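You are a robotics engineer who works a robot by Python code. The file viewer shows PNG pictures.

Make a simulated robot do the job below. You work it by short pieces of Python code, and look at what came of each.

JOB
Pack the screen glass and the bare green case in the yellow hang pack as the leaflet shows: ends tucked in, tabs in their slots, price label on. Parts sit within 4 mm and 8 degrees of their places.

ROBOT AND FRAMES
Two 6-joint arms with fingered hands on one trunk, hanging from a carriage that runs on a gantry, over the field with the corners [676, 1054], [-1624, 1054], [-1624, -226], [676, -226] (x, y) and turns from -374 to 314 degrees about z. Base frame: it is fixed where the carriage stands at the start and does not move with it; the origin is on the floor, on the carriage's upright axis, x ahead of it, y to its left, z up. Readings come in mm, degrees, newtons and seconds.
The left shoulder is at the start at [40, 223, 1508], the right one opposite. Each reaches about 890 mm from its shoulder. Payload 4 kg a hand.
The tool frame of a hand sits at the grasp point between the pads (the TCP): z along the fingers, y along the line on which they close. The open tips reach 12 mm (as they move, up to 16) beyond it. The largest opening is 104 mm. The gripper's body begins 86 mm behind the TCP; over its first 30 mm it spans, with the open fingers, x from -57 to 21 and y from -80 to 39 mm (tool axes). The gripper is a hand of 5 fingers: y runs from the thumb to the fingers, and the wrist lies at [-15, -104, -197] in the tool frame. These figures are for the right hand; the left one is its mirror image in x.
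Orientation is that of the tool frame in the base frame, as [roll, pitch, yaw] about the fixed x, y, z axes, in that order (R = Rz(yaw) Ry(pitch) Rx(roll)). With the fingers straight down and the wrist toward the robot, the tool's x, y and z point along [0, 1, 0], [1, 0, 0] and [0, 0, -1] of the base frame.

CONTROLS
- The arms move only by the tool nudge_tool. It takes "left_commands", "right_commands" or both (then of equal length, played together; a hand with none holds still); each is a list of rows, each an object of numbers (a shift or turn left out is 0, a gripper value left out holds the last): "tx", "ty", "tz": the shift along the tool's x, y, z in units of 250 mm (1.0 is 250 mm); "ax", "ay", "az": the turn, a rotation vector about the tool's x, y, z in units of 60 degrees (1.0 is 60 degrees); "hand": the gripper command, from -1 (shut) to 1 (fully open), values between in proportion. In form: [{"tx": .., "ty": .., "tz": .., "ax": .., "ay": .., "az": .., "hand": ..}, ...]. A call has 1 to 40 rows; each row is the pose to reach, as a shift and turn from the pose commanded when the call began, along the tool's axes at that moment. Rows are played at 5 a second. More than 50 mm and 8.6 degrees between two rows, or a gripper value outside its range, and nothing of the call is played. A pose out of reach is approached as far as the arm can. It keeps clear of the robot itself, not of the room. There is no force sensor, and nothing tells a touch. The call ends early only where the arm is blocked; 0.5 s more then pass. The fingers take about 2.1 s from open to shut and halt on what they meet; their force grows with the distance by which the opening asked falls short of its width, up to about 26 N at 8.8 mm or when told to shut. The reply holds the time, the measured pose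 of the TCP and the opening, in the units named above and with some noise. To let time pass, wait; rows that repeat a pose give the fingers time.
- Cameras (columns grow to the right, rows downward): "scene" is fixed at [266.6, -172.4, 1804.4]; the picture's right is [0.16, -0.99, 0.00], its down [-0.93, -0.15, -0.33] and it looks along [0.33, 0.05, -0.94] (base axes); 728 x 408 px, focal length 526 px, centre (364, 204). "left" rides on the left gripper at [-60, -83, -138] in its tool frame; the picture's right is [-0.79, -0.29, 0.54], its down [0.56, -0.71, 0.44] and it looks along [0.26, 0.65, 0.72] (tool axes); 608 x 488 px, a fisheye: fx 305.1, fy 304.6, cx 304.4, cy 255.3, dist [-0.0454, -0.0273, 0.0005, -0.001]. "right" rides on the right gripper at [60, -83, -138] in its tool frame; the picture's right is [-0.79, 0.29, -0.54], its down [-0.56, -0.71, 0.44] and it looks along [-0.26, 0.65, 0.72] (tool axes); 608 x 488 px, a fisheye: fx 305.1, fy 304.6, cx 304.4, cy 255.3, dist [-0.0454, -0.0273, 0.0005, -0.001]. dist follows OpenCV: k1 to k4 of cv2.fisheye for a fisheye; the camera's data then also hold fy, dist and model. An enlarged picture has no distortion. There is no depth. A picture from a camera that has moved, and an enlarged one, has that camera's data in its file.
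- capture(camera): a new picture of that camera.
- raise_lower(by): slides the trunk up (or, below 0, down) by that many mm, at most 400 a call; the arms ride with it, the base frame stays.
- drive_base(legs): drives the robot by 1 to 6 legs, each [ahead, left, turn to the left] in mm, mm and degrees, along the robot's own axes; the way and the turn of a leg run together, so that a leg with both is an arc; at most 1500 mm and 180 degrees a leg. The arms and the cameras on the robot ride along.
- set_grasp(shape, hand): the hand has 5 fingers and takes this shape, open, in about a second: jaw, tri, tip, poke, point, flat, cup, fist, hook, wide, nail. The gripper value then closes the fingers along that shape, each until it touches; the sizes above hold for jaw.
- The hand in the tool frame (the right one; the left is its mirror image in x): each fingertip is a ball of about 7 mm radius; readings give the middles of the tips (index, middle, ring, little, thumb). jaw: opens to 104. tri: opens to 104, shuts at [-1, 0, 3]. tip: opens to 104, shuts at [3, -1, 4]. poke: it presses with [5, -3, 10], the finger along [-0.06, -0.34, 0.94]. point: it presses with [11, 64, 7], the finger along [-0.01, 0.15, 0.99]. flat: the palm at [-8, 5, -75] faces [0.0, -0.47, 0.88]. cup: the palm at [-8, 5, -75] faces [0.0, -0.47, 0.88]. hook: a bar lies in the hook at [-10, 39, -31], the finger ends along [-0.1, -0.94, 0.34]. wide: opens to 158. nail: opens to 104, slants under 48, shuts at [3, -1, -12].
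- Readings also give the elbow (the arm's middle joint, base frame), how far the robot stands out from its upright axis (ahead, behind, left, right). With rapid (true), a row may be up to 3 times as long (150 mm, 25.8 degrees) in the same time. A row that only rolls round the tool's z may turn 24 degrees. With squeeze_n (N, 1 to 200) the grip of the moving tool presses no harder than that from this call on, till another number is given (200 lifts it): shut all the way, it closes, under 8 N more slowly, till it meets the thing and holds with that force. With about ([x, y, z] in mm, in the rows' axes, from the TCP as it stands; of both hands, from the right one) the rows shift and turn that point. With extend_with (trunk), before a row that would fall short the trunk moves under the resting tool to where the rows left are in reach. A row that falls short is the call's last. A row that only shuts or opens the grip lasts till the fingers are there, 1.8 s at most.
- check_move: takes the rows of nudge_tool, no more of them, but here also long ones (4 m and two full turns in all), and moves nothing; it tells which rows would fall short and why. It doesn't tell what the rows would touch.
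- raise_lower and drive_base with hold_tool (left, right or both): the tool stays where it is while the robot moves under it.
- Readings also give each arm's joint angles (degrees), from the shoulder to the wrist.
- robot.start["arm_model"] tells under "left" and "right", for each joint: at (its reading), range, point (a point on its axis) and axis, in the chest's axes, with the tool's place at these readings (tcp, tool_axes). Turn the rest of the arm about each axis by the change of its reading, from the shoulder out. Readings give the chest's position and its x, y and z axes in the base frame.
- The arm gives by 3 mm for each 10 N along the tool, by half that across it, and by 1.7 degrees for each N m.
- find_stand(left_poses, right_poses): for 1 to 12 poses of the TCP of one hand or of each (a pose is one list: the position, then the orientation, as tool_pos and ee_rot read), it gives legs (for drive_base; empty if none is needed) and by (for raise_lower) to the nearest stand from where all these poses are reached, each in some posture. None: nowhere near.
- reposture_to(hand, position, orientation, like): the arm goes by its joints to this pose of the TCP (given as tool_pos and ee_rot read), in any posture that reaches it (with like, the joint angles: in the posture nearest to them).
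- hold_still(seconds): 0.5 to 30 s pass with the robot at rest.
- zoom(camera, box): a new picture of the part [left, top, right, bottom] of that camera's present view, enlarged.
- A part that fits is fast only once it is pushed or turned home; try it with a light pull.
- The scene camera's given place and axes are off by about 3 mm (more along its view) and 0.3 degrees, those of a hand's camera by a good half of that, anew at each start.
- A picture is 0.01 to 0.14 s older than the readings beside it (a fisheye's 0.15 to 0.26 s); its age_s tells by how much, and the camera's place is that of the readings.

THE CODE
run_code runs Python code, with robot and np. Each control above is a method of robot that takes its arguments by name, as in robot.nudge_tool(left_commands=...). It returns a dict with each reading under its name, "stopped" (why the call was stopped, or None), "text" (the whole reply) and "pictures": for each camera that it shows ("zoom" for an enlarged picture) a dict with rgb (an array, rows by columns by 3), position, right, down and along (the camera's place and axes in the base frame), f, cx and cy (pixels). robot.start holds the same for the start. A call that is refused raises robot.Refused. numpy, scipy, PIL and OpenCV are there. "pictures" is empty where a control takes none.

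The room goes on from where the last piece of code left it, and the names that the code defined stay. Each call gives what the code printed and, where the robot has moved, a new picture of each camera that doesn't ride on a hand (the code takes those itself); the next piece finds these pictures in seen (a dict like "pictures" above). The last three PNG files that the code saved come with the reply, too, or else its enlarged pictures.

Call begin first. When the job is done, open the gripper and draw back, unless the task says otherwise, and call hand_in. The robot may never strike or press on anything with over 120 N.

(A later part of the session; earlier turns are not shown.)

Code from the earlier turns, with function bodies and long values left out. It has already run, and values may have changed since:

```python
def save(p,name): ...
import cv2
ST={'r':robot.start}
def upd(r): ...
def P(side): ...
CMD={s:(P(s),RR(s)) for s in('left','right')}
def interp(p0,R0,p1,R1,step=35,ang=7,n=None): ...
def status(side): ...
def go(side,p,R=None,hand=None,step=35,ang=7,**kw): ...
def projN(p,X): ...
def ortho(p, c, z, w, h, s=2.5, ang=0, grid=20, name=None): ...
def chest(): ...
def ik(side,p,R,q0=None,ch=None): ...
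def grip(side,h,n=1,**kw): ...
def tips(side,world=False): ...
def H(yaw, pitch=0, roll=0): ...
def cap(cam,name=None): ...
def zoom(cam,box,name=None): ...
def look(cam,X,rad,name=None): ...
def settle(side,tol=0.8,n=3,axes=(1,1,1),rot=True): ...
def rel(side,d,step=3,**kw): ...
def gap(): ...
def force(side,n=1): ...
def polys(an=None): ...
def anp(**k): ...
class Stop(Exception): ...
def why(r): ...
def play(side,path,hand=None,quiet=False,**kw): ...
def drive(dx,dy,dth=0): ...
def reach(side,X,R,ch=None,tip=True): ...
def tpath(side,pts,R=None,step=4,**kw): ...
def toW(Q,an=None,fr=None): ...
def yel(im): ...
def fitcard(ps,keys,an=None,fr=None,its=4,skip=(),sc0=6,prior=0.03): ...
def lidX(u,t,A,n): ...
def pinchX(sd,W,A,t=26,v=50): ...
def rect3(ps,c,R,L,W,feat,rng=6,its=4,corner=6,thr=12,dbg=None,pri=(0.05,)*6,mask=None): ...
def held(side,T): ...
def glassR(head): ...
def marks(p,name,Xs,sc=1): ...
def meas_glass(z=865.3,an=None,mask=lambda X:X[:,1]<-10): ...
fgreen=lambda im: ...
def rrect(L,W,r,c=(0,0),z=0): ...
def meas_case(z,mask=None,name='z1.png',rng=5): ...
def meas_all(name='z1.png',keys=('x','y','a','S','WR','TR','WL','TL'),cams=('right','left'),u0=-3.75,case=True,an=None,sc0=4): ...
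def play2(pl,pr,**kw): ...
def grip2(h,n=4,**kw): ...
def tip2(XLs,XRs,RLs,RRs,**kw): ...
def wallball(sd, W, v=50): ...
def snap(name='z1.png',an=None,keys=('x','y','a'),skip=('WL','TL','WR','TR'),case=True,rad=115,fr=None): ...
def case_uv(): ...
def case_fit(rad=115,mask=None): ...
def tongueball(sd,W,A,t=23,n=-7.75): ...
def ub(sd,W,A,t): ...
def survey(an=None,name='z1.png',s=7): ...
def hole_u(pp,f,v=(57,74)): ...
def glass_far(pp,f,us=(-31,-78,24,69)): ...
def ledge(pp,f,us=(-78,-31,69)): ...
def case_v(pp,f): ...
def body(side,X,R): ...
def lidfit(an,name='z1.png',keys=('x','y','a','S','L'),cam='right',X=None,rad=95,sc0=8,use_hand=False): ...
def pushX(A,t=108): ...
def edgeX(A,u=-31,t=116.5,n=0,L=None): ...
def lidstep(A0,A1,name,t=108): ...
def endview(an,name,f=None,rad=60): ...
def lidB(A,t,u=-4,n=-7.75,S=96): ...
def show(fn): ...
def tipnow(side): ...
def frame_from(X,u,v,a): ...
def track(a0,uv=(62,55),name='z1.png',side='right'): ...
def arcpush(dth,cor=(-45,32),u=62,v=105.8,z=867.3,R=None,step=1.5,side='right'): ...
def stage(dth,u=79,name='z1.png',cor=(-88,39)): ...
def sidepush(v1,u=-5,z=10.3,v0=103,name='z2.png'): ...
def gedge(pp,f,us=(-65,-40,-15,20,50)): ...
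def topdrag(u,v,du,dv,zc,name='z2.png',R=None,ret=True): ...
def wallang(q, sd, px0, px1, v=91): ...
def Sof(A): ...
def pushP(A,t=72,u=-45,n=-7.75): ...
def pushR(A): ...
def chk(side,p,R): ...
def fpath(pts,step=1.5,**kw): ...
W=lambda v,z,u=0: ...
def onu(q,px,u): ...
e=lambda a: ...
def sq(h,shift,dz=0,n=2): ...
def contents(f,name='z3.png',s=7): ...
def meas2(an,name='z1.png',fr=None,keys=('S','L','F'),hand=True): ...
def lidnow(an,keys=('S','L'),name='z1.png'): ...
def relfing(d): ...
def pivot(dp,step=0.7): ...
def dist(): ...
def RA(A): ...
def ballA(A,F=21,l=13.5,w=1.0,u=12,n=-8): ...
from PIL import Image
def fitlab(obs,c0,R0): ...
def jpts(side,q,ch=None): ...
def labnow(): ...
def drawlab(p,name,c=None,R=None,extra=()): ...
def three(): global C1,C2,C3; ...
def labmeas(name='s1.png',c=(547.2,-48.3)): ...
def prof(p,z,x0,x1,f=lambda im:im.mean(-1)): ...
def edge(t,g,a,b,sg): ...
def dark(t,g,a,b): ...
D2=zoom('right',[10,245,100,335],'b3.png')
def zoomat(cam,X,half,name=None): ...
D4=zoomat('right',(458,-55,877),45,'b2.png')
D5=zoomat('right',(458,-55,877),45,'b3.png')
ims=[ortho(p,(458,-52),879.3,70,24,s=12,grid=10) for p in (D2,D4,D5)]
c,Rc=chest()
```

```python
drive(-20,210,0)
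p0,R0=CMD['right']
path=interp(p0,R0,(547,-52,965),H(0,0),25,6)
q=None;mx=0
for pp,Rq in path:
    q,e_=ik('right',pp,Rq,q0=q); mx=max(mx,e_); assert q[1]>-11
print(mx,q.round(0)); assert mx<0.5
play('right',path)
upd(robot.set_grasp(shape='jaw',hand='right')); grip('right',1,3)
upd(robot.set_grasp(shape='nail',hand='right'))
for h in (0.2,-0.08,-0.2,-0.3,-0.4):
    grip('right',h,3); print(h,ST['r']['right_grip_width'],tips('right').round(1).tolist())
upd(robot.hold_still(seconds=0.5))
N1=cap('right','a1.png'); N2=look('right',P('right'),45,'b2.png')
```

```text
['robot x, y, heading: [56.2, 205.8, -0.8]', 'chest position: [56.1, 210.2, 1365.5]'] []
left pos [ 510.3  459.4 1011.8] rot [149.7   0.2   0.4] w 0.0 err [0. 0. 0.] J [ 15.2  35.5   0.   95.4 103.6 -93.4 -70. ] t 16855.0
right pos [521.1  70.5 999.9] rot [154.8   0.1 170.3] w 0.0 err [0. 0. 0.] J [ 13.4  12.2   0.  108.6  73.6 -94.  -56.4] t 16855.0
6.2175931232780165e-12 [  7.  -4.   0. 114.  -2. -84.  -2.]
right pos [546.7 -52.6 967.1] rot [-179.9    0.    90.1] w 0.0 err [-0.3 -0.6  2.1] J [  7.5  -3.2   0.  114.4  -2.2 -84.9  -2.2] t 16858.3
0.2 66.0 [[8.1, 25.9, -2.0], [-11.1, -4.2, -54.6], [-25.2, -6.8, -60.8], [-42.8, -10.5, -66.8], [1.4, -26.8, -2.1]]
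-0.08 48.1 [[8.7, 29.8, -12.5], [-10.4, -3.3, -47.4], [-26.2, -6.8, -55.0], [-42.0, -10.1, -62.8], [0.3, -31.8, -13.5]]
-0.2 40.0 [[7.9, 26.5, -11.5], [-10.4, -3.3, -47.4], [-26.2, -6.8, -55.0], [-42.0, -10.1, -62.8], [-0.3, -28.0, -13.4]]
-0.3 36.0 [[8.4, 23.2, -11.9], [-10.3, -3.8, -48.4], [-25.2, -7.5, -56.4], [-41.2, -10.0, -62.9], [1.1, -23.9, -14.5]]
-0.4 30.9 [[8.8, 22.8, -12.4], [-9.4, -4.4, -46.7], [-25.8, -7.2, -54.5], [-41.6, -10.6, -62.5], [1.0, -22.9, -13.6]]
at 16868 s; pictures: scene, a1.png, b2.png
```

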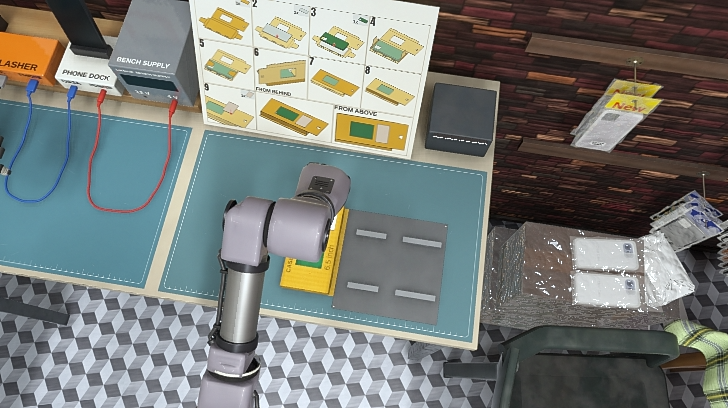

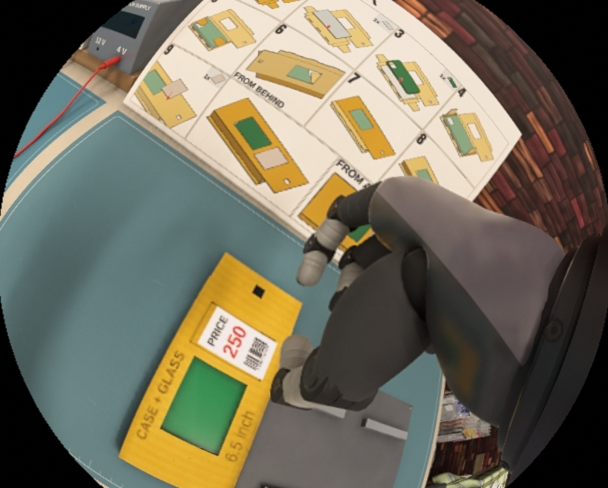

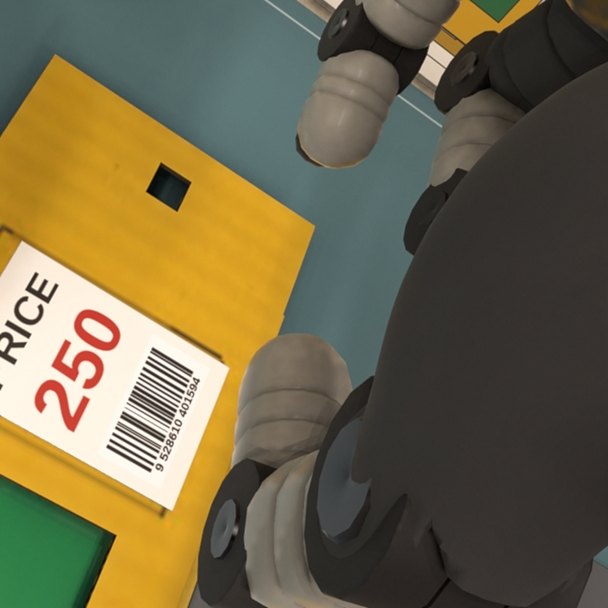

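```python
print(reach('left',(568,155,912),H(-90,50),tip=False))
go('left',(568,155,912),H(-90,50),step=20)
grip('right',-0.12,3); print(ST['r']['right_grip_width'],tips('right').round(1).tolist())
go('right',(548.3,-56.5,886),H(0,0),step=8,quiet=True); settle('right')
upd(robot.hold_still(seconds=0.7)); status('right'); print(tips('right',True).round(1).tolist())
N2=look('right',(547,-52,882),45,'b2.png'); N3=zoomat('left',(547,-52,890),45,'l1.png')
```

```text
([27, -6, 0, 58, 82, -86, -94], 0.0)
left pos [568.9 152.4 911.6] rot [130.   -0.1  -0.2] w 0.0 err [ 0.9 -2.6 -0.4] J [ 28.   -6.1   0.   57.1  81.9 -85.7 -94.7] t 16871.4
43.9 [[9.5, 29.5, -11.3], [-9.4, -4.4, -46.7], [-25.8, -7.2, -54.5], [-41.6, -10.6, -62.5], [1.6, -31.1, -13.3]]
right pos [548.2 -57.5 885.4] rot [-180.     0.1   90.2] w 43.9 err [-0.1 -1.  -0.6] J [  3.2  -1.9   0.  103.6  -1.1 -69.9  -1.6] t 16877.5
[[577.7, -47.9, 896.7], [543.8, -66.8, 932.1], [541.1, -83.2, 939.9], [537.7, -99.0, 948.0], [517.1, -56.0, 898.7]]
at px [369. 270.]
at 16877 s; pictures: scene, b2.png, l1.png
```

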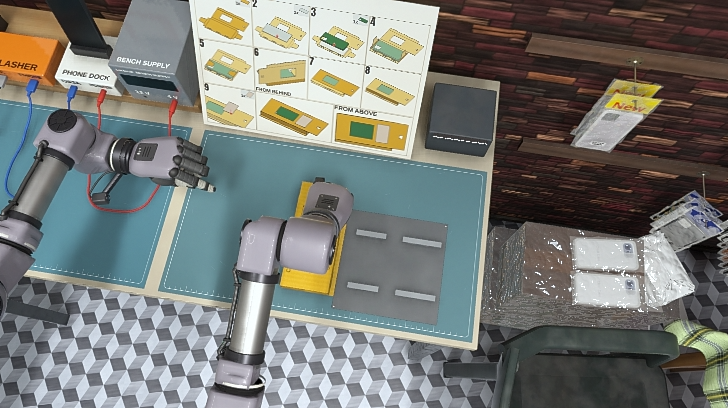

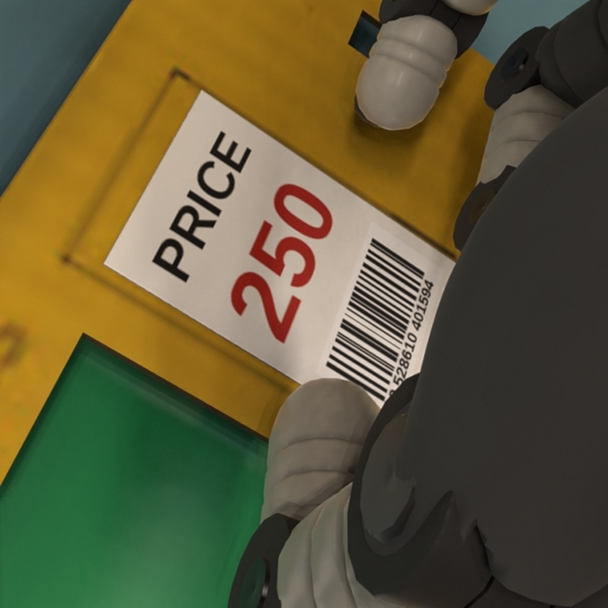

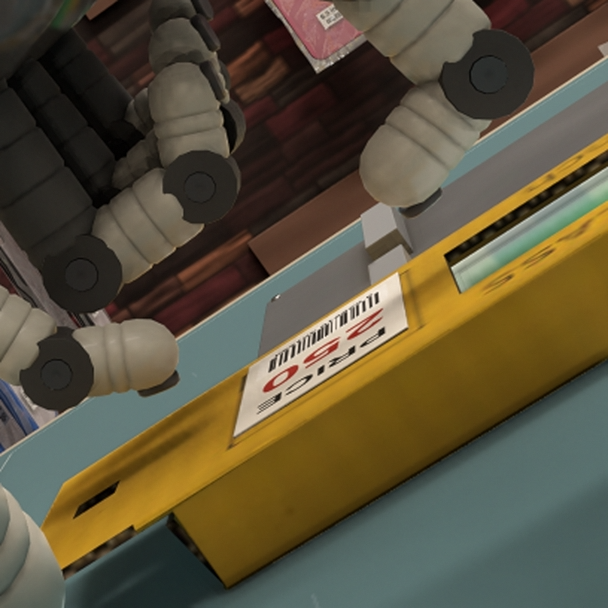

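```python
def sideview(p,y,xc=547.5,zc=888,w=90,h=40,s=11,name=None):
    Wd,Hd=int(w*s),int(h*s); xx,zz=np.meshgrid(xc-(np.arange(Wd)-Wd/2)/s,zc+(Hd/2-np.arange(Hd))/s)
    m=projN(p,np.stack([xx,np.full_like(xx,y),zz],-1)).astype(np.float32)
    im=cv2.remap(p['rgb'],m[...,0],m[...,1],cv2.INTER_CUBIC); ov=im.copy()
    for x in range(int(xc-w/2)//10*10,int(xc+w/2)+1,10):
        u=int(round(Wd/2+(xc-x)*s)); cv2.line(ov,(u,0),(u,Hd),(255,0,255),1); cv2.putText(im,str(x),(u+1,10),0,0.35,(255,255,255),1)
    for z in range(int(zc-h/2)//10*10,int(zc+h/2)+1,10):
        v=int(round(Hd/2-(z-zc)*s)); cv2.line(ov,(0,v),(Wd,v),(255,0,255),1); cv2.putText(im,str(z),(0,v-1),0,0.35,(255,255,255),1)
    im=cv2.addWeighted(im,0.75,ov,0.25,0)
    if name: Image.fromarray(im).save(name)
    return im
grip('right',-0.27,3)
go('right',(548.3,-56.5,880),H(0,0),step=3,quiet=True)
upd(robot.hold_still(seconds=0.7)); status('right'); print(tips('right',True).round(1).tolist())
N3=zoomat('left',(547,-52,888),42); sideview(N3,-52,name='l1.png'); N2=look('right',(547,-52,882),45,'b2.png')
```

```text
right pos [547.9 -56.8 880.3] rot [-180.     0.1   90.2] w 37.8 err [-0.4 -0.3  0.3] J [  3.1  -1.9   0.  102.7  -1.1 -68.8  -1.6] t 16880.0
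[[573.1, -48.2, 892.5], [543.8, -66.7, 927.3], [539.6, -82.4, 936.7], [537.4, -98.3, 942.9], [521.3, -56.3, 893.5]]
at px [370. 272.]
at 16880 s; pictures: scene, l1.png, b2.png
```

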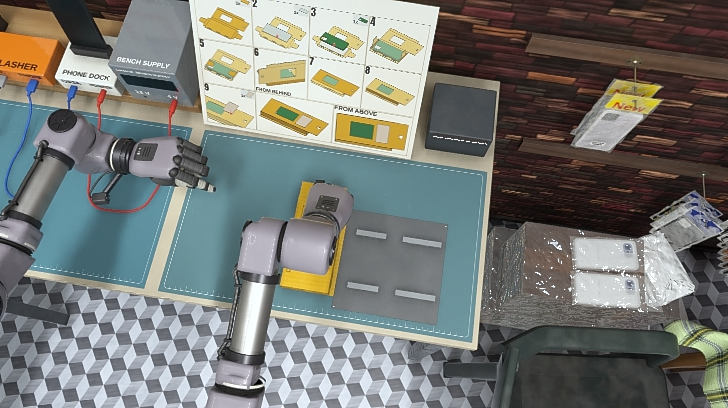

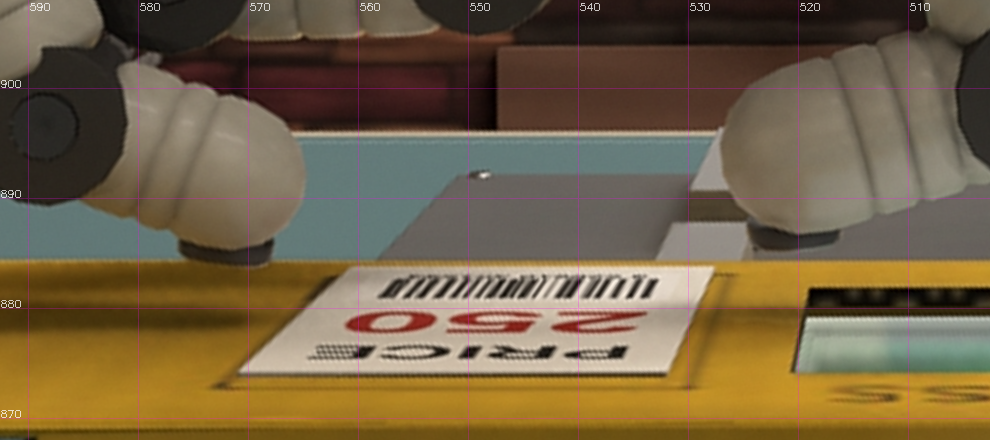

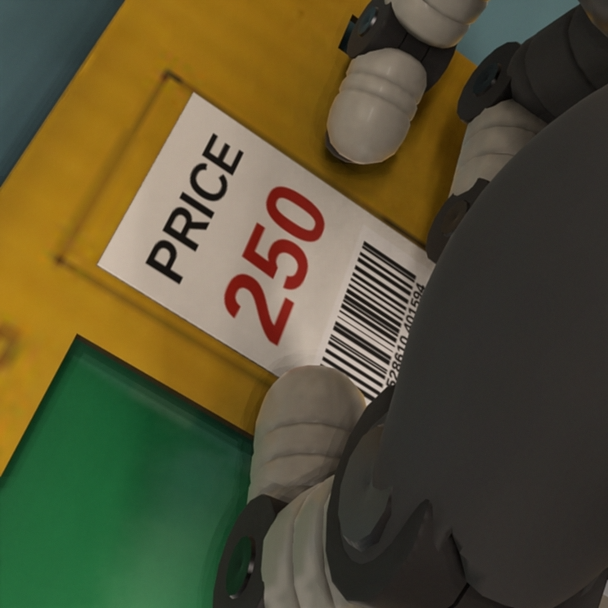

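```python
go('right',(549.7,-56.5,874.2),H(0,0),step=1.2,quiet=True)
upd(robot.hold_still(seconds=0.7)); status('right'); print(tips('right',True).round(1).tolist())
N3=zoomat('left',(547,-52,888),42); sideview(N3,-52,name='l1.png'); N2=look('right',(547,-52,882),45,'b2.png')
```

```text
right pos [548.3 -58.2 874. ] rot [-180.     0.1   90.2] w 37.8 err [-1.4 -1.7 -0.2] J [  2.9  -1.8   0.  101.8  -0.9 -67.7  -1.6] t 16882.0
[[573.5, -49.6, 886.2], [544.2, -68.1, 921.0], [540.0, -83.8, 930.4], [537.8, -99.7, 936.6], [521.7, -57.7, 887.2]]
at px [370. 272.]
at 16882 s; pictures: scene, l1.png, b2.png
```

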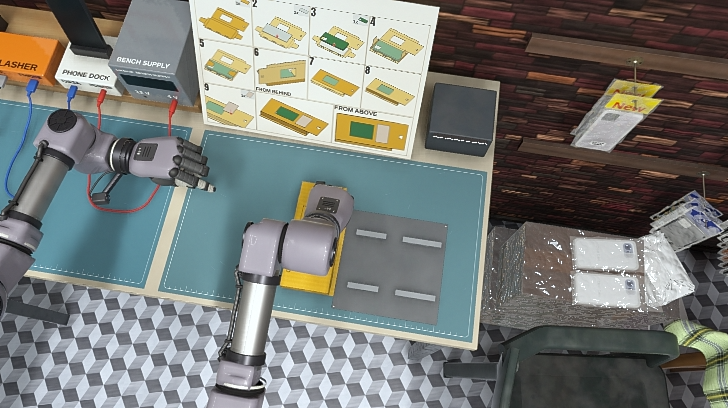

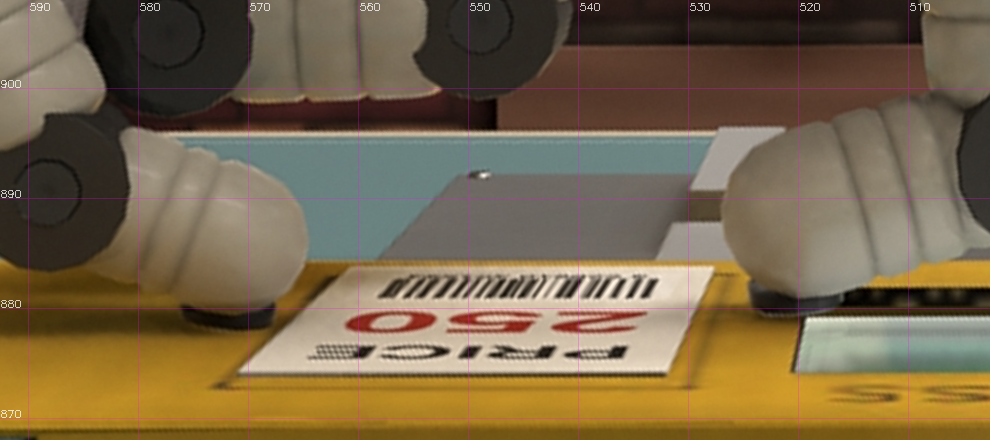

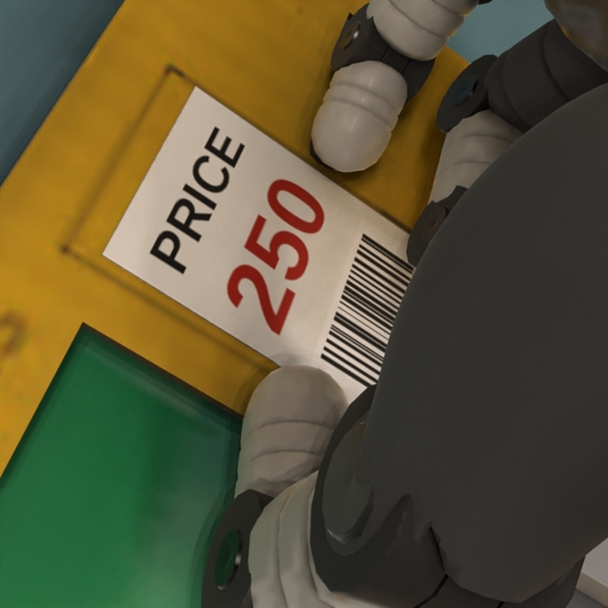

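```python
rel('right',(0,0,-0.7),step=1)
grip('right',-1,3,squeeze_n=4)
upd(robot.hold_still(seconds=0.7)); status('right'); print(tips('right',True).round(1).tolist())
N3=zoomat('left',(547,-52,888),42); sideview(N3,-52,name='l1.png'); N2=look('right',(547,-52,882),45,'b2.png')
```

```text
right pos [548.4 -58.6 872.1] rot [-179.9    0.1   90.2] w 30.7 err [-1.3 -2.1 -1.4] J [  2.9  -1.7   0.  101.7  -0.9 -67.6  -1.5] t 16884.3
[[570.3, -50.5, 885.3], [545.9, -68.6, 920.9], [541.2, -84.7, 929.2], [538.3, -100.2, 935.9], [529.1, -57.4, 886.4]]
at px [370. 272.]
at 16884 s; pictures: scene, l1.png, b2.png
```

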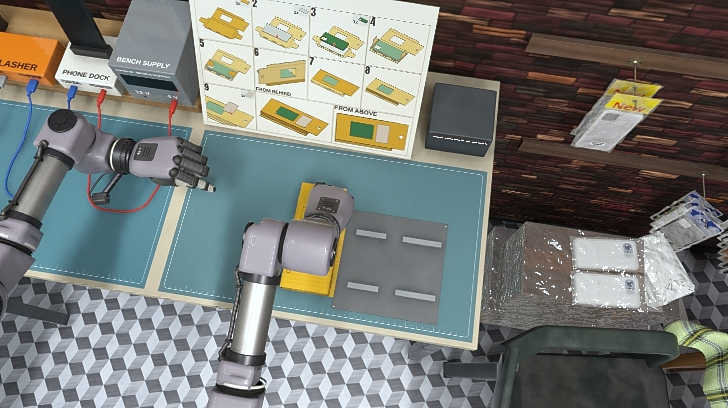

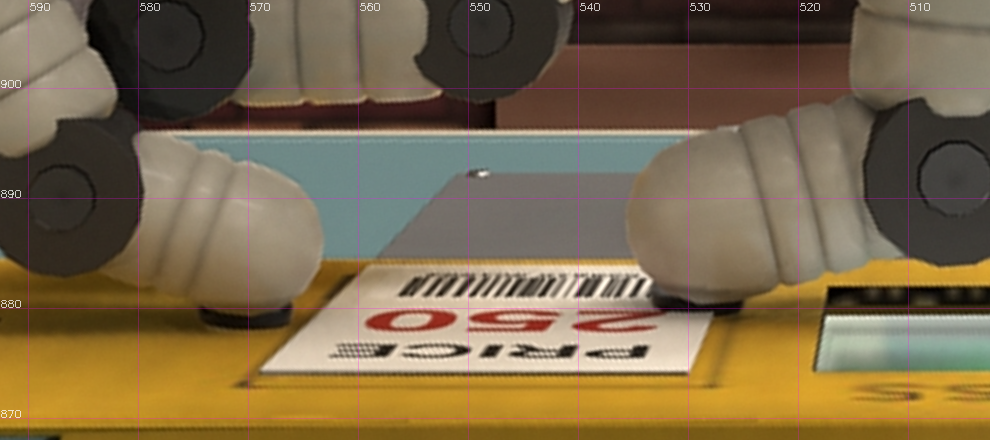

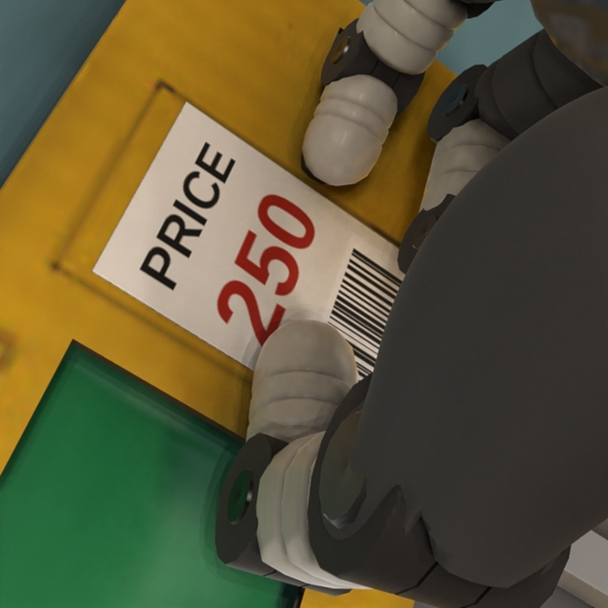

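```python
rel('right',(0,0,4.5),step=1)
upd(robot.hold_still(seconds=0.7)); status('right'); print(tips('right',True).round(1).tolist())
N3=zoomat('left',(547,-52,884),42); sideview(N3,-52,zc=878,h=50,name='l1.png'); N2=look('right',(547,-52,882),45,'b2.png')
```

```text
right pos [549.  -56.4 878.6] rot [-180.     0.1   90.2] w 0.1 err [-0.7  0.1  0.6] J [  3.2  -2.    0.  102.4  -1.2 -68.6  -1.6] t 16886.5
[[551.6, -50.4, 889.8], [544.5, -66.0, 926.0], [542.2, -82.1, 933.7], [540.6, -99.2, 941.0], [542.5, -56.7, 889.8]]
at px [372. 275.]
at 16887 s; pictures: scene, l1.png, b2.png
```

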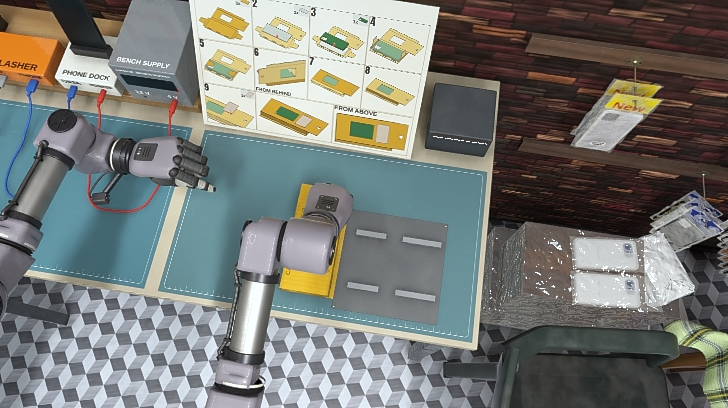

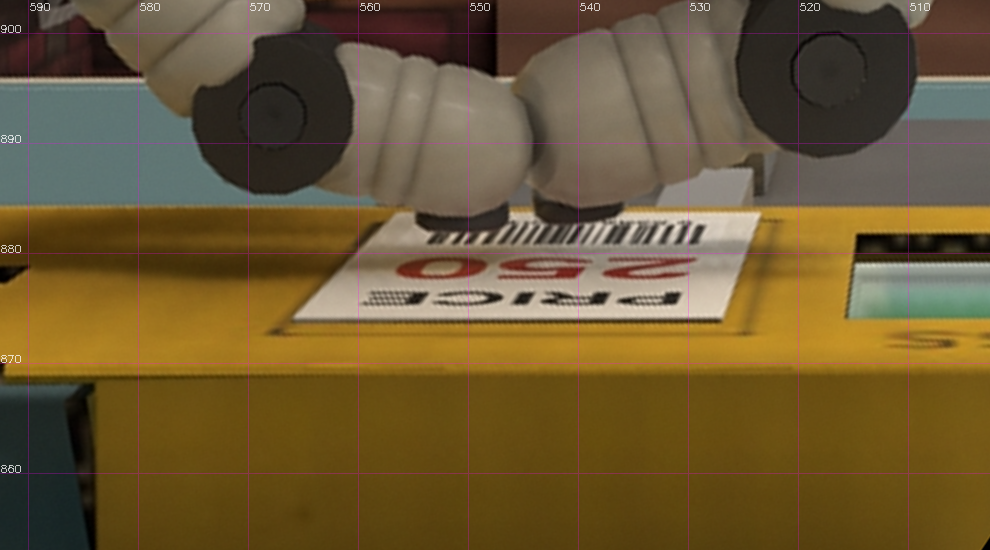

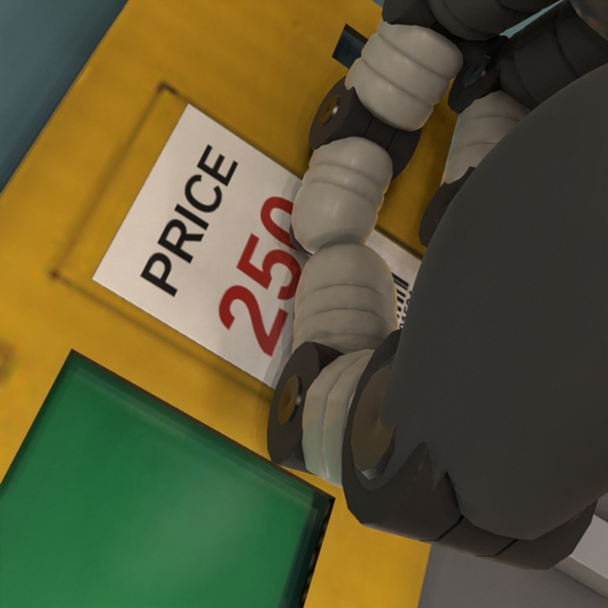

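```python
rel('right',(0,0,20),step=4)
res=[]
for X in ((535,-109,897),(510,-109,897)):
    go('right',X,H(0,0),step=10,quiet=True)
    upd(robot.hold_still(seconds=1.0))
    M=zoomat('right',(543,-49,879),88); res.append(M); print(M['position'])
save(res[0],'b2.png')
ortho(res[0],(543,-48),879.3,100,110,s=8,grid=10,name='s1.png');
```

```text
at px [205. 261.]
[ 452.1  -49.  1033.1]
at px [224. 234.]
[ 427.9  -48.8 1033.5]
at 16893 s; pictures: scene, b2.png, s1.png
```

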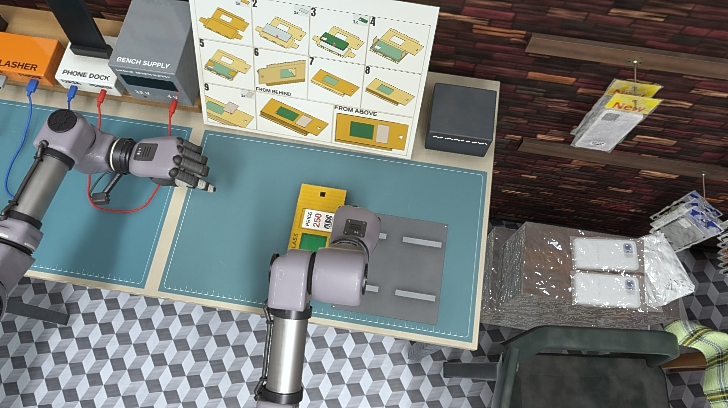

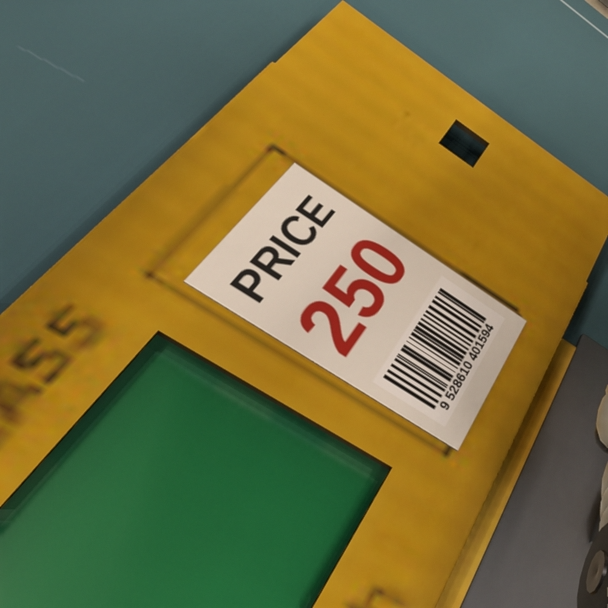

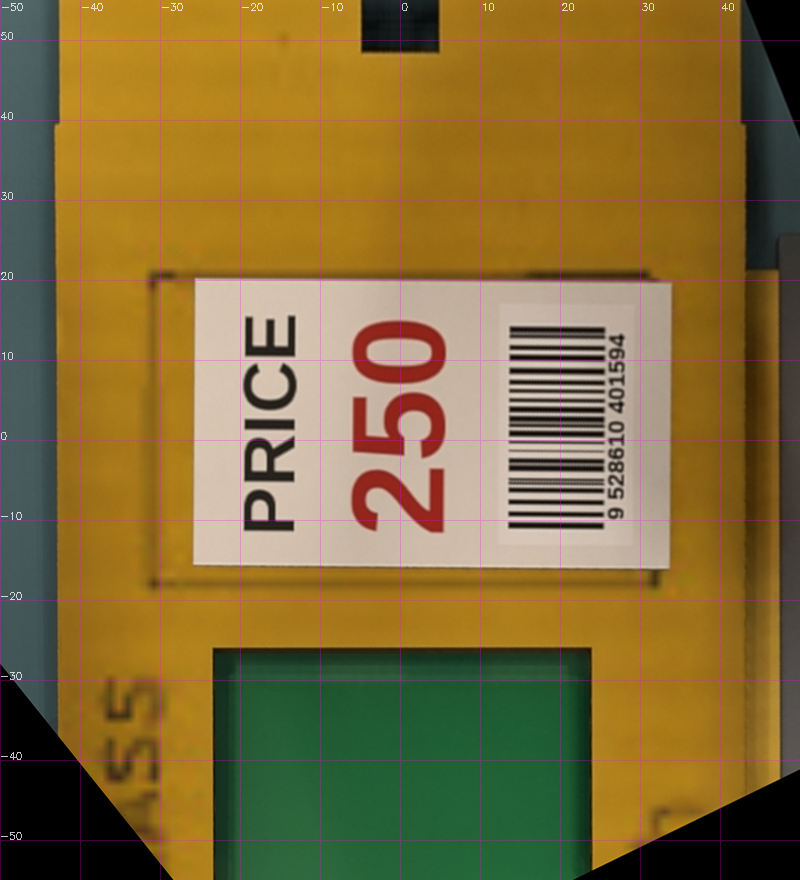

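```python
def profy(p,z,x0,x1,f):
    s=25; im=ortho(p,((x0+x1)/2,-48),z,100,x1-x0,s=s,grid=0).astype(float); return (np.arange(im.shape[1])-im.shape[1]/2)/s,f(im).mean(0)
def profx(p,z,y0,y1,f):
    s=25; im=ortho(p,(543,(y0+y1)/2),z,y1-y0,130,s=s,grid=0).astype(float); return ((im.shape[0]/2-np.arange(im.shape[0]))/s)[::-1],f(im).mean(1)[::-1]
Rr=lambda im:im[...,0]; Bb=lambda im:im[...,2]
for p in res:
    t,g=profy(p,879.3,531,559,Bb); l=(edge(t,g,-29,-23,1),edge(t,g,30,37,-1))
    t,g=profy(p,879.3,505,515,Rr); w=(edge(t,g,-27,-21,-1),edge(t,g,21,27,1))
    t,g=profy(p,879.3,593,599,Rr); hh=(edge(t,g,-8,-2,-1),edge(t,g,2,8,1))
    t,g=profy(p,879.3,584,590,Rr); tb=(edge(t,g,-46,-39,1),edge(t,g,39,45,-1))
    t,g=profy(p,879.3,570,580,Rr); ld=(edge(t,g,-46,-39,1),edge(t,g,39,45,-1))
    t,g=profy(p,879.3,525,526.4,Rr); fr=(dark(t,g,-34,-29),dark(t,g,29,34))
    print('across: label',l,round(np.mean(l),2),'window',w,round(np.mean(w),2),'hole',hh,round(np.mean(hh),2),'tab',tb,round(np.mean(tb),2),'lid',ld,round(np.mean(ld),2),'frame',fr,round(np.mean(fr),2))
    t,g=profx(p,880.2,-60,-44,Bb); l=(edge(t,g,-20,-12,1),edge(t,g,16,24,-1))
    t,g=profx(p,879.3,-21.5,-19,Rr); fr=(dark(t,g,-21,-15),dark(t,g,18,24))
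    t,g=profx(p,879.3,-51,-45,Rr); print('along: label',l,round(np.mean(l),2),'frame',fr,round(np.mean(fr),2),'window edge',edge(t,g,-30,-23,1),'hole',edge(t,g,45,52,-1))
```

```text
across: label (-25.8, 33.8) 4.0 window (-23.44, 23.92) 0.24 hole (-4.92, 4.84) -0.04 tab (-42.64, 42.56) -0.04 lid (-43.16, 43.16) 0.0 frame (-30.84, 31.8) 0.48
along: label (-16.28, 19.36) 1.54 frame (-17.96, 20.56) 1.3 window edge -25.88 hole 48.48
across: label (-26.76, 32.72) 2.98 window (-24.4, 22.92) -0.74 hole (-6.0, 3.76) -1.12 tab (-43.6, 41.4) -1.1 lid (-44.16, 42.04) -1.06 frame (-31.88, 30.8) -0.54
along: label (-17.16, 18.4) 0.62 frame (-18.8, 19.6) 0.4 window edge -26.72 hole 47.52
at 16893 s; pictures: none, as the robot has not moved
```

```python
go('right',(544,-56,950),H(0,0),step=12,quiet=True)
grip('right',1,3,squeeze_n=200)
upd(robot.set_grasp(shape='tri',hand='right')); grip('right',-1,4)
print(tips('right').round(1).tolist())
go('right',(543.5,-53,895),H(0,0),step=8,quiet=True); settle('right')
upd(robot.hold_still(seconds=0.5)); print(tips('right',True).round(1).tolist())
for z in (891,889,887.5,886):
    go('right',(543.5,-53,z),step=1,quiet=True); print(z,P('right').round(1),force('right',2).round(1),tips('right')[[0,1,4]].round(1).tolist())
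N3=zoomat('left',(543,-52,884),42); sideview(N3,-52,xc=543,zc=880,h=50,name='l1.png'); N2=look('right',(543,-52,882),45,'b2.png')
```

```text
[[5.5, 4.5, 4.4], [-10.0, -0.9, 1.7], [-26.6, -7.1, -60.4], [-41.5, -8.6, -66.4], [0.0, -1.5, 1.5]]
[[548.3, -48.2, 891.2], [542.9, -63.7, 893.9], [539.1, -80.8, 961.9], [537.3, -97.1, 965.9], [542.3, -53.7, 894.1]]
891 [544.8 -52.4 892.8] [-8.  -3.7 -6. ] [[5.5, 4.5, 4.4], [-10.0, -0.9, 1.7], [0.0, -1.5, 1.5]]
889 [546.1 -52.6 890.7] [-17.3  -2.7  -5.7] [[5.5, 4.5, 4.4], [-10.0, -0.9, 1.7], [0.0, -1.5, 1.5]]
887.5 [546.4 -52.6 890.3] [-19.   -3.   -9.3] [[5.5, 4.5, 4.4], [-10.0, -0.9, 1.7], [0.0, -1.5, 1.5]]
886 [546.6 -52.5 890.2] [-20.7  -3.3 -14. ] [[6.7, 2.8, 3.7], [-10.0, -0.9, 1.7], [-0.5, -1.9, 2.2]]
at px [375. 273.]
at 16914 s; pictures: scene, l1.png, b2.png
```

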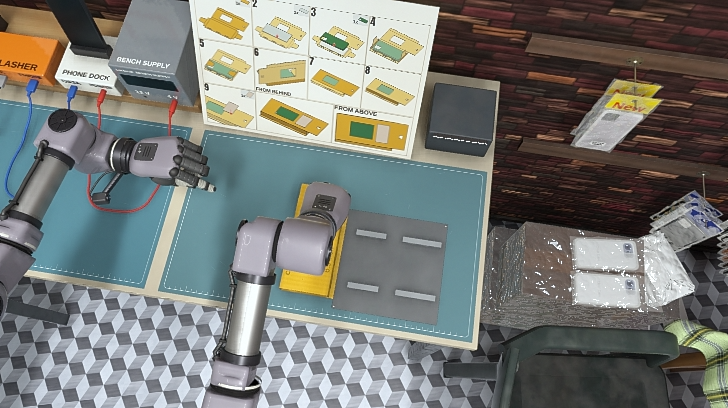

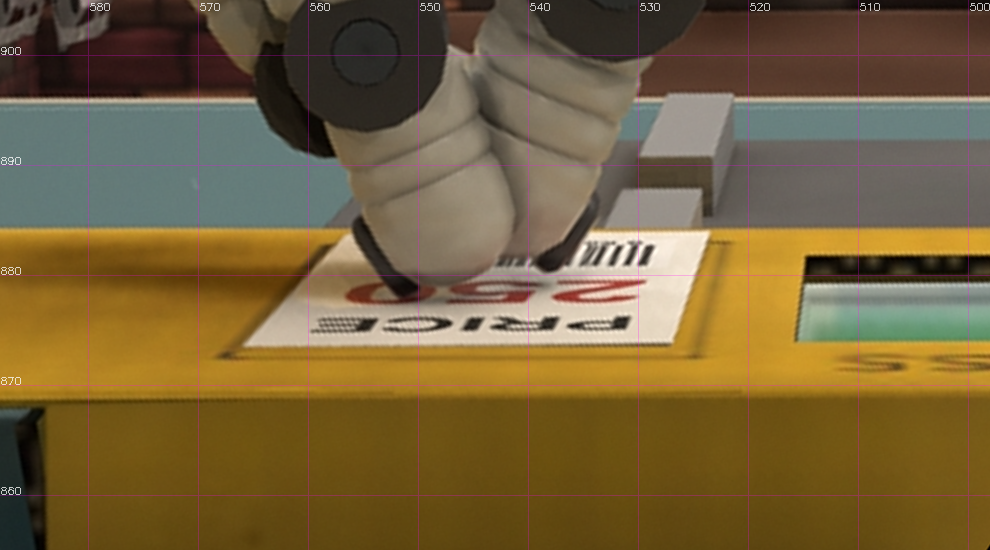

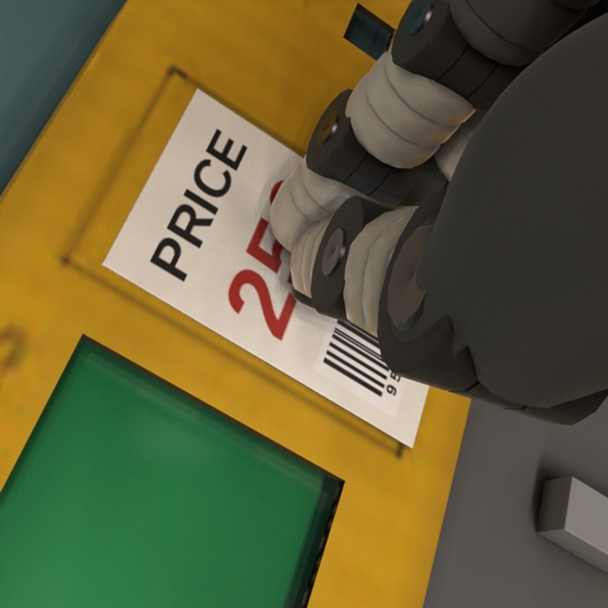

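```python
go('right',(543.5,-48.5,886),step=0.7,quiet=True); upd(robot.hold_still(seconds=1.0)); print(P('right').round(1),tips('right',True)[[0,1,4]].round(1).tolist())
N2=look('right',(543,-52,882),45,'b2.png')
go('right',(543.5,-49,900),step=2,quiet=True)
def labcheck(name='s1.png'):
    go('right',(535,-109,905),H(0,0),step=10,quiet=True); go('right',(535,-109,897),H(0,0),step=10,quiet=True)
    upd(robot.hold_still(seconds=1.0))
    p=zoomat('right',(543,-49,879),88); ortho(p,(543,-48),879.3,100,110,s=8,grid=10,name=name)
    t,g=profy(p,879.3,532,558,Bb); l=(edge(t,g,-36,-21,1),edge(t,g,24,38,-1))
    t,g=profy(p,879.3,505,513,Rr); w=(edge(t,g,-31,-18,-1),edge(t,g,16,29,1))
    t,g=profy(p,879.3,594,598,Rr); hh=(edge(t,g,-12,0,-1),edge(t,g,-2,9,1))
    cl=np.interp(545,[509,596],[np.mean(w),np.mean(hh)])
    print('label',l,'window',w,'hole',hh,'offset',round(np.mean(l)-cl-0.02,2))
    t,g=profx(p,880.2,-60,-44,Bb); l=(edge(t,g,-22,-11,1),edge(t,g,14,25,-1))
    t,g=profx(p,879.3,-51,-45,Rr); we=edge(t,g,-32,-21,1); print('along',l,round(np.mean(l)-we,2),'(was 27.4)')
    return p
M=labcheck()
```

```text
[546.5 -49.3 889.6] [[549.3, -42.6, 885.9], [545.6, -59.3, 887.9], [544.6, -49.8, 887.4]]
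at px [209. 264.]
label (-28.36, 31.36) window (-25.84, 21.6) hole (-7.64, 2.12) offset 3.86
along (-17.52, 18.2) 27.5 (was 27.4)
at 16922 s; pictures: scene, b2.png, s1.png
```

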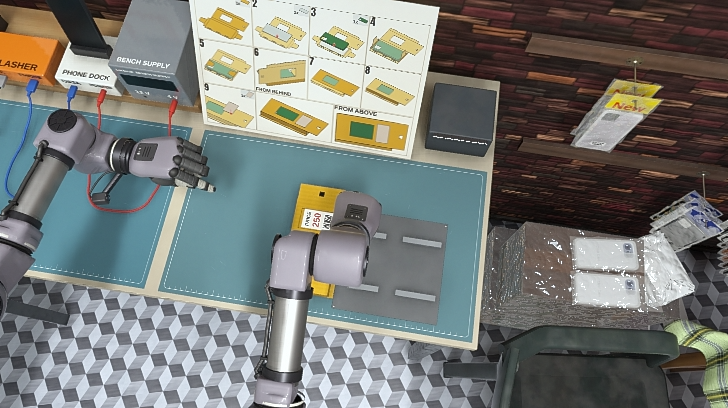

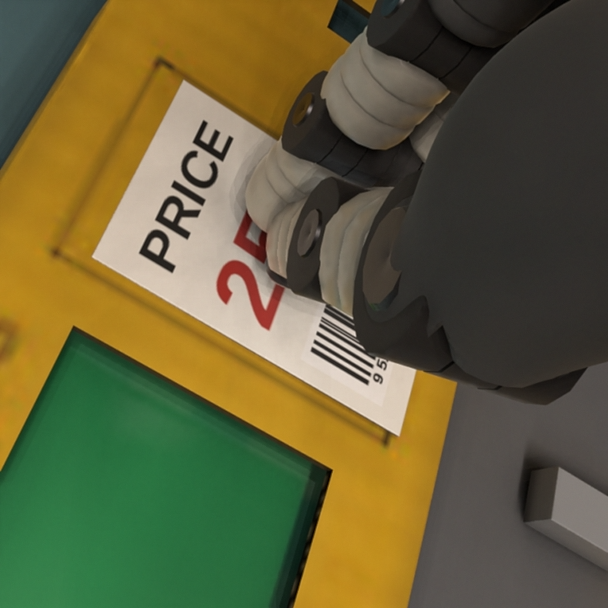

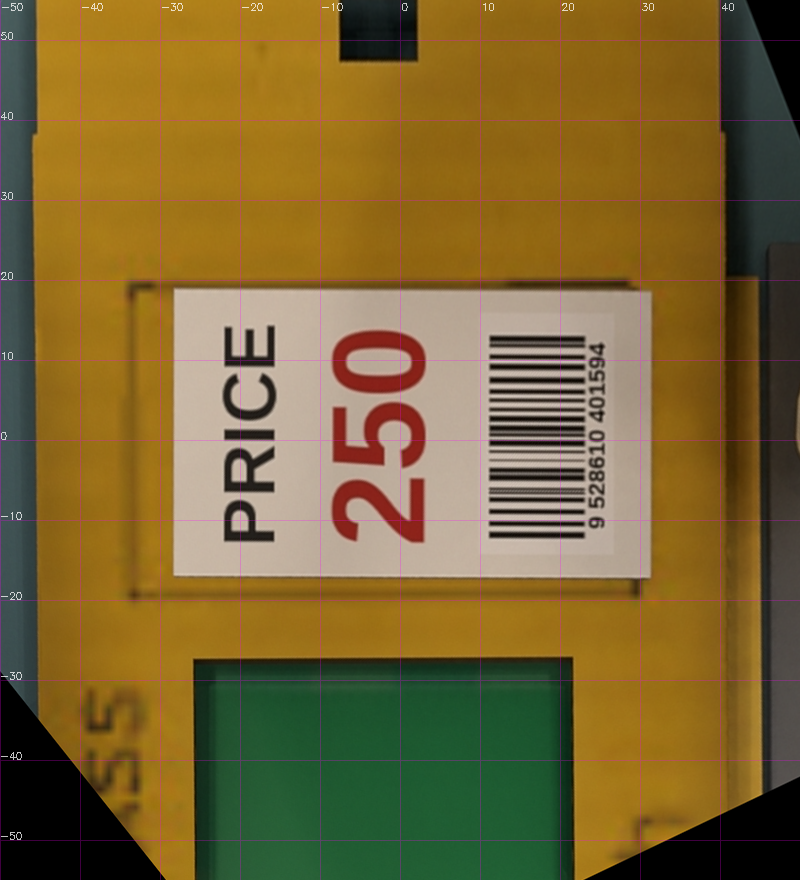

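```python
for X,R in (((450,-108,905),H(0,40)),((420,-108,905),H(0,40)),((420,-108,905),H(0,30))):
    print(reach('right',X,R,tip=False),body('right',X,R))
go('right',(520,-112,925),H(0,10),step=12,quiet=True)
go('right',(430,-108,905),H(0,38),step=12,ang=4)
upd(robot.hold_still(seconds=1.0))
E0=cap('right','a1.png'); print(E0['position'])
E1=zoomat('right',(402,-48,870),125,'b2.png')
def endview(p,x,yc=-48,zc=870,w=120,h=36,s=9,name=None,sg=1):
    Wd,Hd=int(w*s),int(h*s); yy,zz=np.meshgrid(yc-sg*(np.arange(Wd)-Wd/2)/s,zc+(Hd/2-np.arange(Hd))/s)
    m=projN(p,np.stack([np.full_like(yy,x),yy,zz],-1)).astype(np.float32)
    im=cv2.remap(p['rgb'],m[...,0],m[...,1],cv2.INTER_CUBIC); im=(255*(im/255.)**0.7).astype(np.uint8); ov=im.copy()
    for y in range(int(yc-w/2)//10*10,int(yc+w/2)+1,10):
        u=int(round(Wd/2+sg*(yc-y)*s)); cv2.line(ov,(u,0),(u,Hd),(255,0,255),1); cv2.putText(im,str(y),(u+1,10),0,0.35,(255,255,255),1)
    for z in range(int(zc-h/2)//10*10,int(zc+h/2)+1,10):
        v=int(round(Hd/2-(z-zc)*s)); cv2.line(ov,(0,v),(Wd,v),(255,0,255),1); cv2.putText(im,str(z),(0,v-1),0,0.35,(255,255,255),1)
    im=cv2.addWeighted(im,0.8,ov,0.2,0)
    if name: Image.fromarray(im).save(name)
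    return im
endview(E1,401,name='s1.png');
```

```text
([-31, 11, 0, 110, -12, -3, 23], 8.2) {'cam': [296.0, -53.0, 960.0], 'thumbbase': [351.0, -93.0, 938.0], 'thumb': [404.0, -107.0, 922.0], 'wrist': [242.0, -128.0, 991.0], 'little': [425.0, -170.0, 966.0], 'knuck': [446.0, -123.0, 957.0]}
([-36, 12, 0, 113, -8, -2, 19], 15.5) {'cam': [266.0, -53.0, 960.0], 'thumbbase': [321.0, -93.0, 938.0], 'thumb': [374.0, -107.0, 922.0], 'wrist': [212.0, -128.0, 991.0], 'little': [395.0, -170.0, 966.0], 'knuck': [416.0, -123.0, 957.0]}
([-35, 12, 0, 119, -6, -17, 18], 0.0) {'cam': [278.0, -53.0, 985.0], 'thumbbase': [328.0, -93.0, 954.0], 'thumb': [377.0, -107.0, 930.0], 'wrist': [230.0, -128.0, 1026.0], 'little': [406.0, -170.0, 969.0], 'knuck': [425.0, -123.0, 957.0]}
right pos [ 438.  -106.4  906.9] rot [144.3   0.   89.9] w 0.0 err [0. 0. 0.] J [-33.1  11.6   0.  112.  -20.   -6.8  30.8] t 16925.4
Traceback (most recent call last):
  File "code419", line 5, in <module>
    go('right',(430,-108,905),H(0,38),step=12,ang=4)
    ~~^^^^^^^^^^^^^^^^^^^^^^^^^^^^^^^^^^^^^^^^^^^^^^
  File "code8", line 41, in go
    return play(side,interp(p0,R0,p,R,step,ang),hand,**kw)
  File "code204", line 10, in play
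    sync(side); status(side); raise Stop(str(why(r)))
                              ^^^^^^^^^^^^^^^^^^^^^^^
Stop: ["right hand out of reach, approached as far as the arm can: row 8 (row 8: the arm can't take that pose from this posture; short by 7.0 mm and 2.0 degrees)"]
at 16925 s; pictures: scene
```

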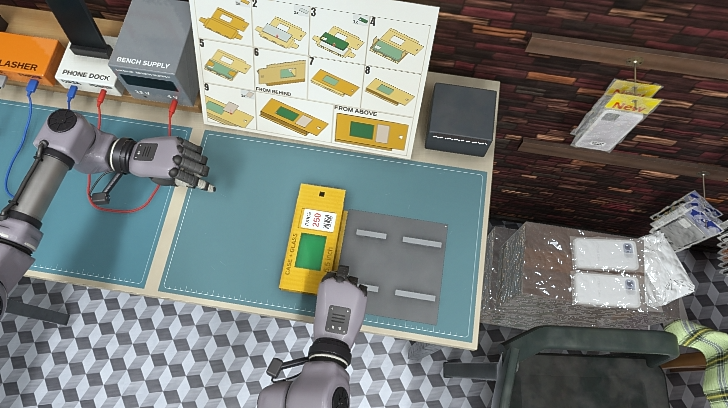

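```python
upd(robot.hold_still(seconds=1.0))
E0=cap('right','a1.png'); print(E0['position'])
E1=zoomat('right',(400,-48,870),125,'b2.png')
def endview(p,x,yc=-48,zc=870,w=120,h=36,s=9,name=None,sg=1):
    Wd,Hd=int(w*s),int(h*s); yy,zz=np.meshgrid(yc-sg*(np.arange(Wd)-Wd/2)/s,zc+(Hd/2-np.arange(Hd))/s)
    m=projN(p,np.stack([np.full_like(yy,x),yy,zz],-1)).astype(np.float32)
    im=cv2.remap(p['rgb'],m[...,0],m[...,1],cv2.INTER_CUBIC); im=(255*(im/255.)**0.7).astype(np.uint8); ov=im.copy()
    for y in range(int(yc-w/2)//10*10,int(yc+w/2)+1,10):
        u=int(round(Wd/2+sg*(yc-y)*s)); cv2.line(ov,(u,0),(u,Hd),(255,0,255),1); cv2.putText(im,str(y),(u+1,10),0,0.35,(255,255,255),1)
    for z in range(int(zc-h/2)//10*10,int(zc+h/2)+1,10):
        v=int(round(Hd/2-(z-zc)*s)); cv2.line(ov,(0,v),(Wd,v),(255,0,255),1); cv2.putText(im,str(z),(0,v-1),0,0.35,(255,255,255),1)
    im=cv2.addWeighted(im,0.8,ov,0.2,0)
    if name: Image.fromarray(im).save(name)
    return im
endview(E1,400,name='s1.png');
```

```text
[291.5 -46.6 970.7]
at px [156. 348.]
at 16926 s; pictures: scene, a1.png, b2.png, s1.png
```

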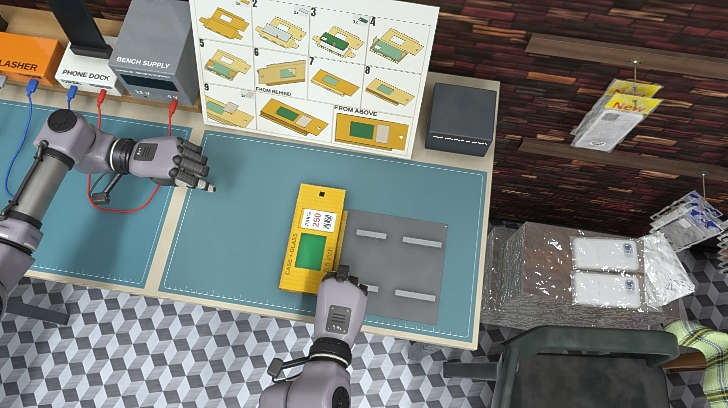

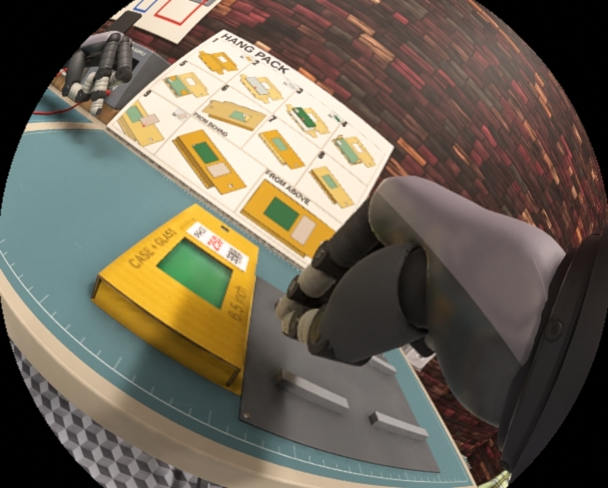

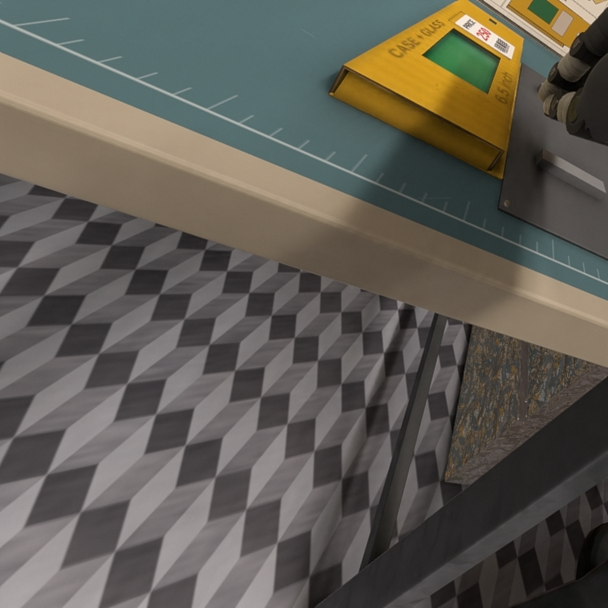

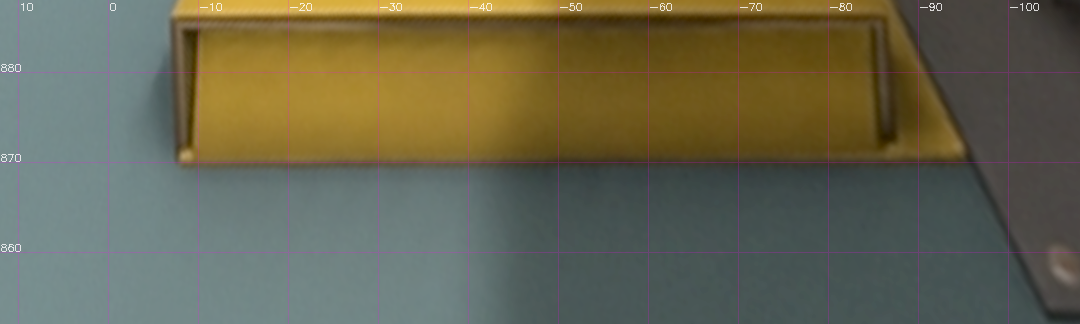

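```python
Ea=zoom('right',[70,255,140,325]); Eb=zoom('right',[190,335,260,405])
a=endview(Ea,409.5,yc=-10,w=30,h=28,s=18); b=endview(Eb,409.5,yc=-88,w=30,h=28,s=18)
Image.fromarray(np.hstack([a,b])).save('s1.png')
save(Eb,'b2.png')
```

```text
at 16926 s; pictures: s1.png, b2.png
```

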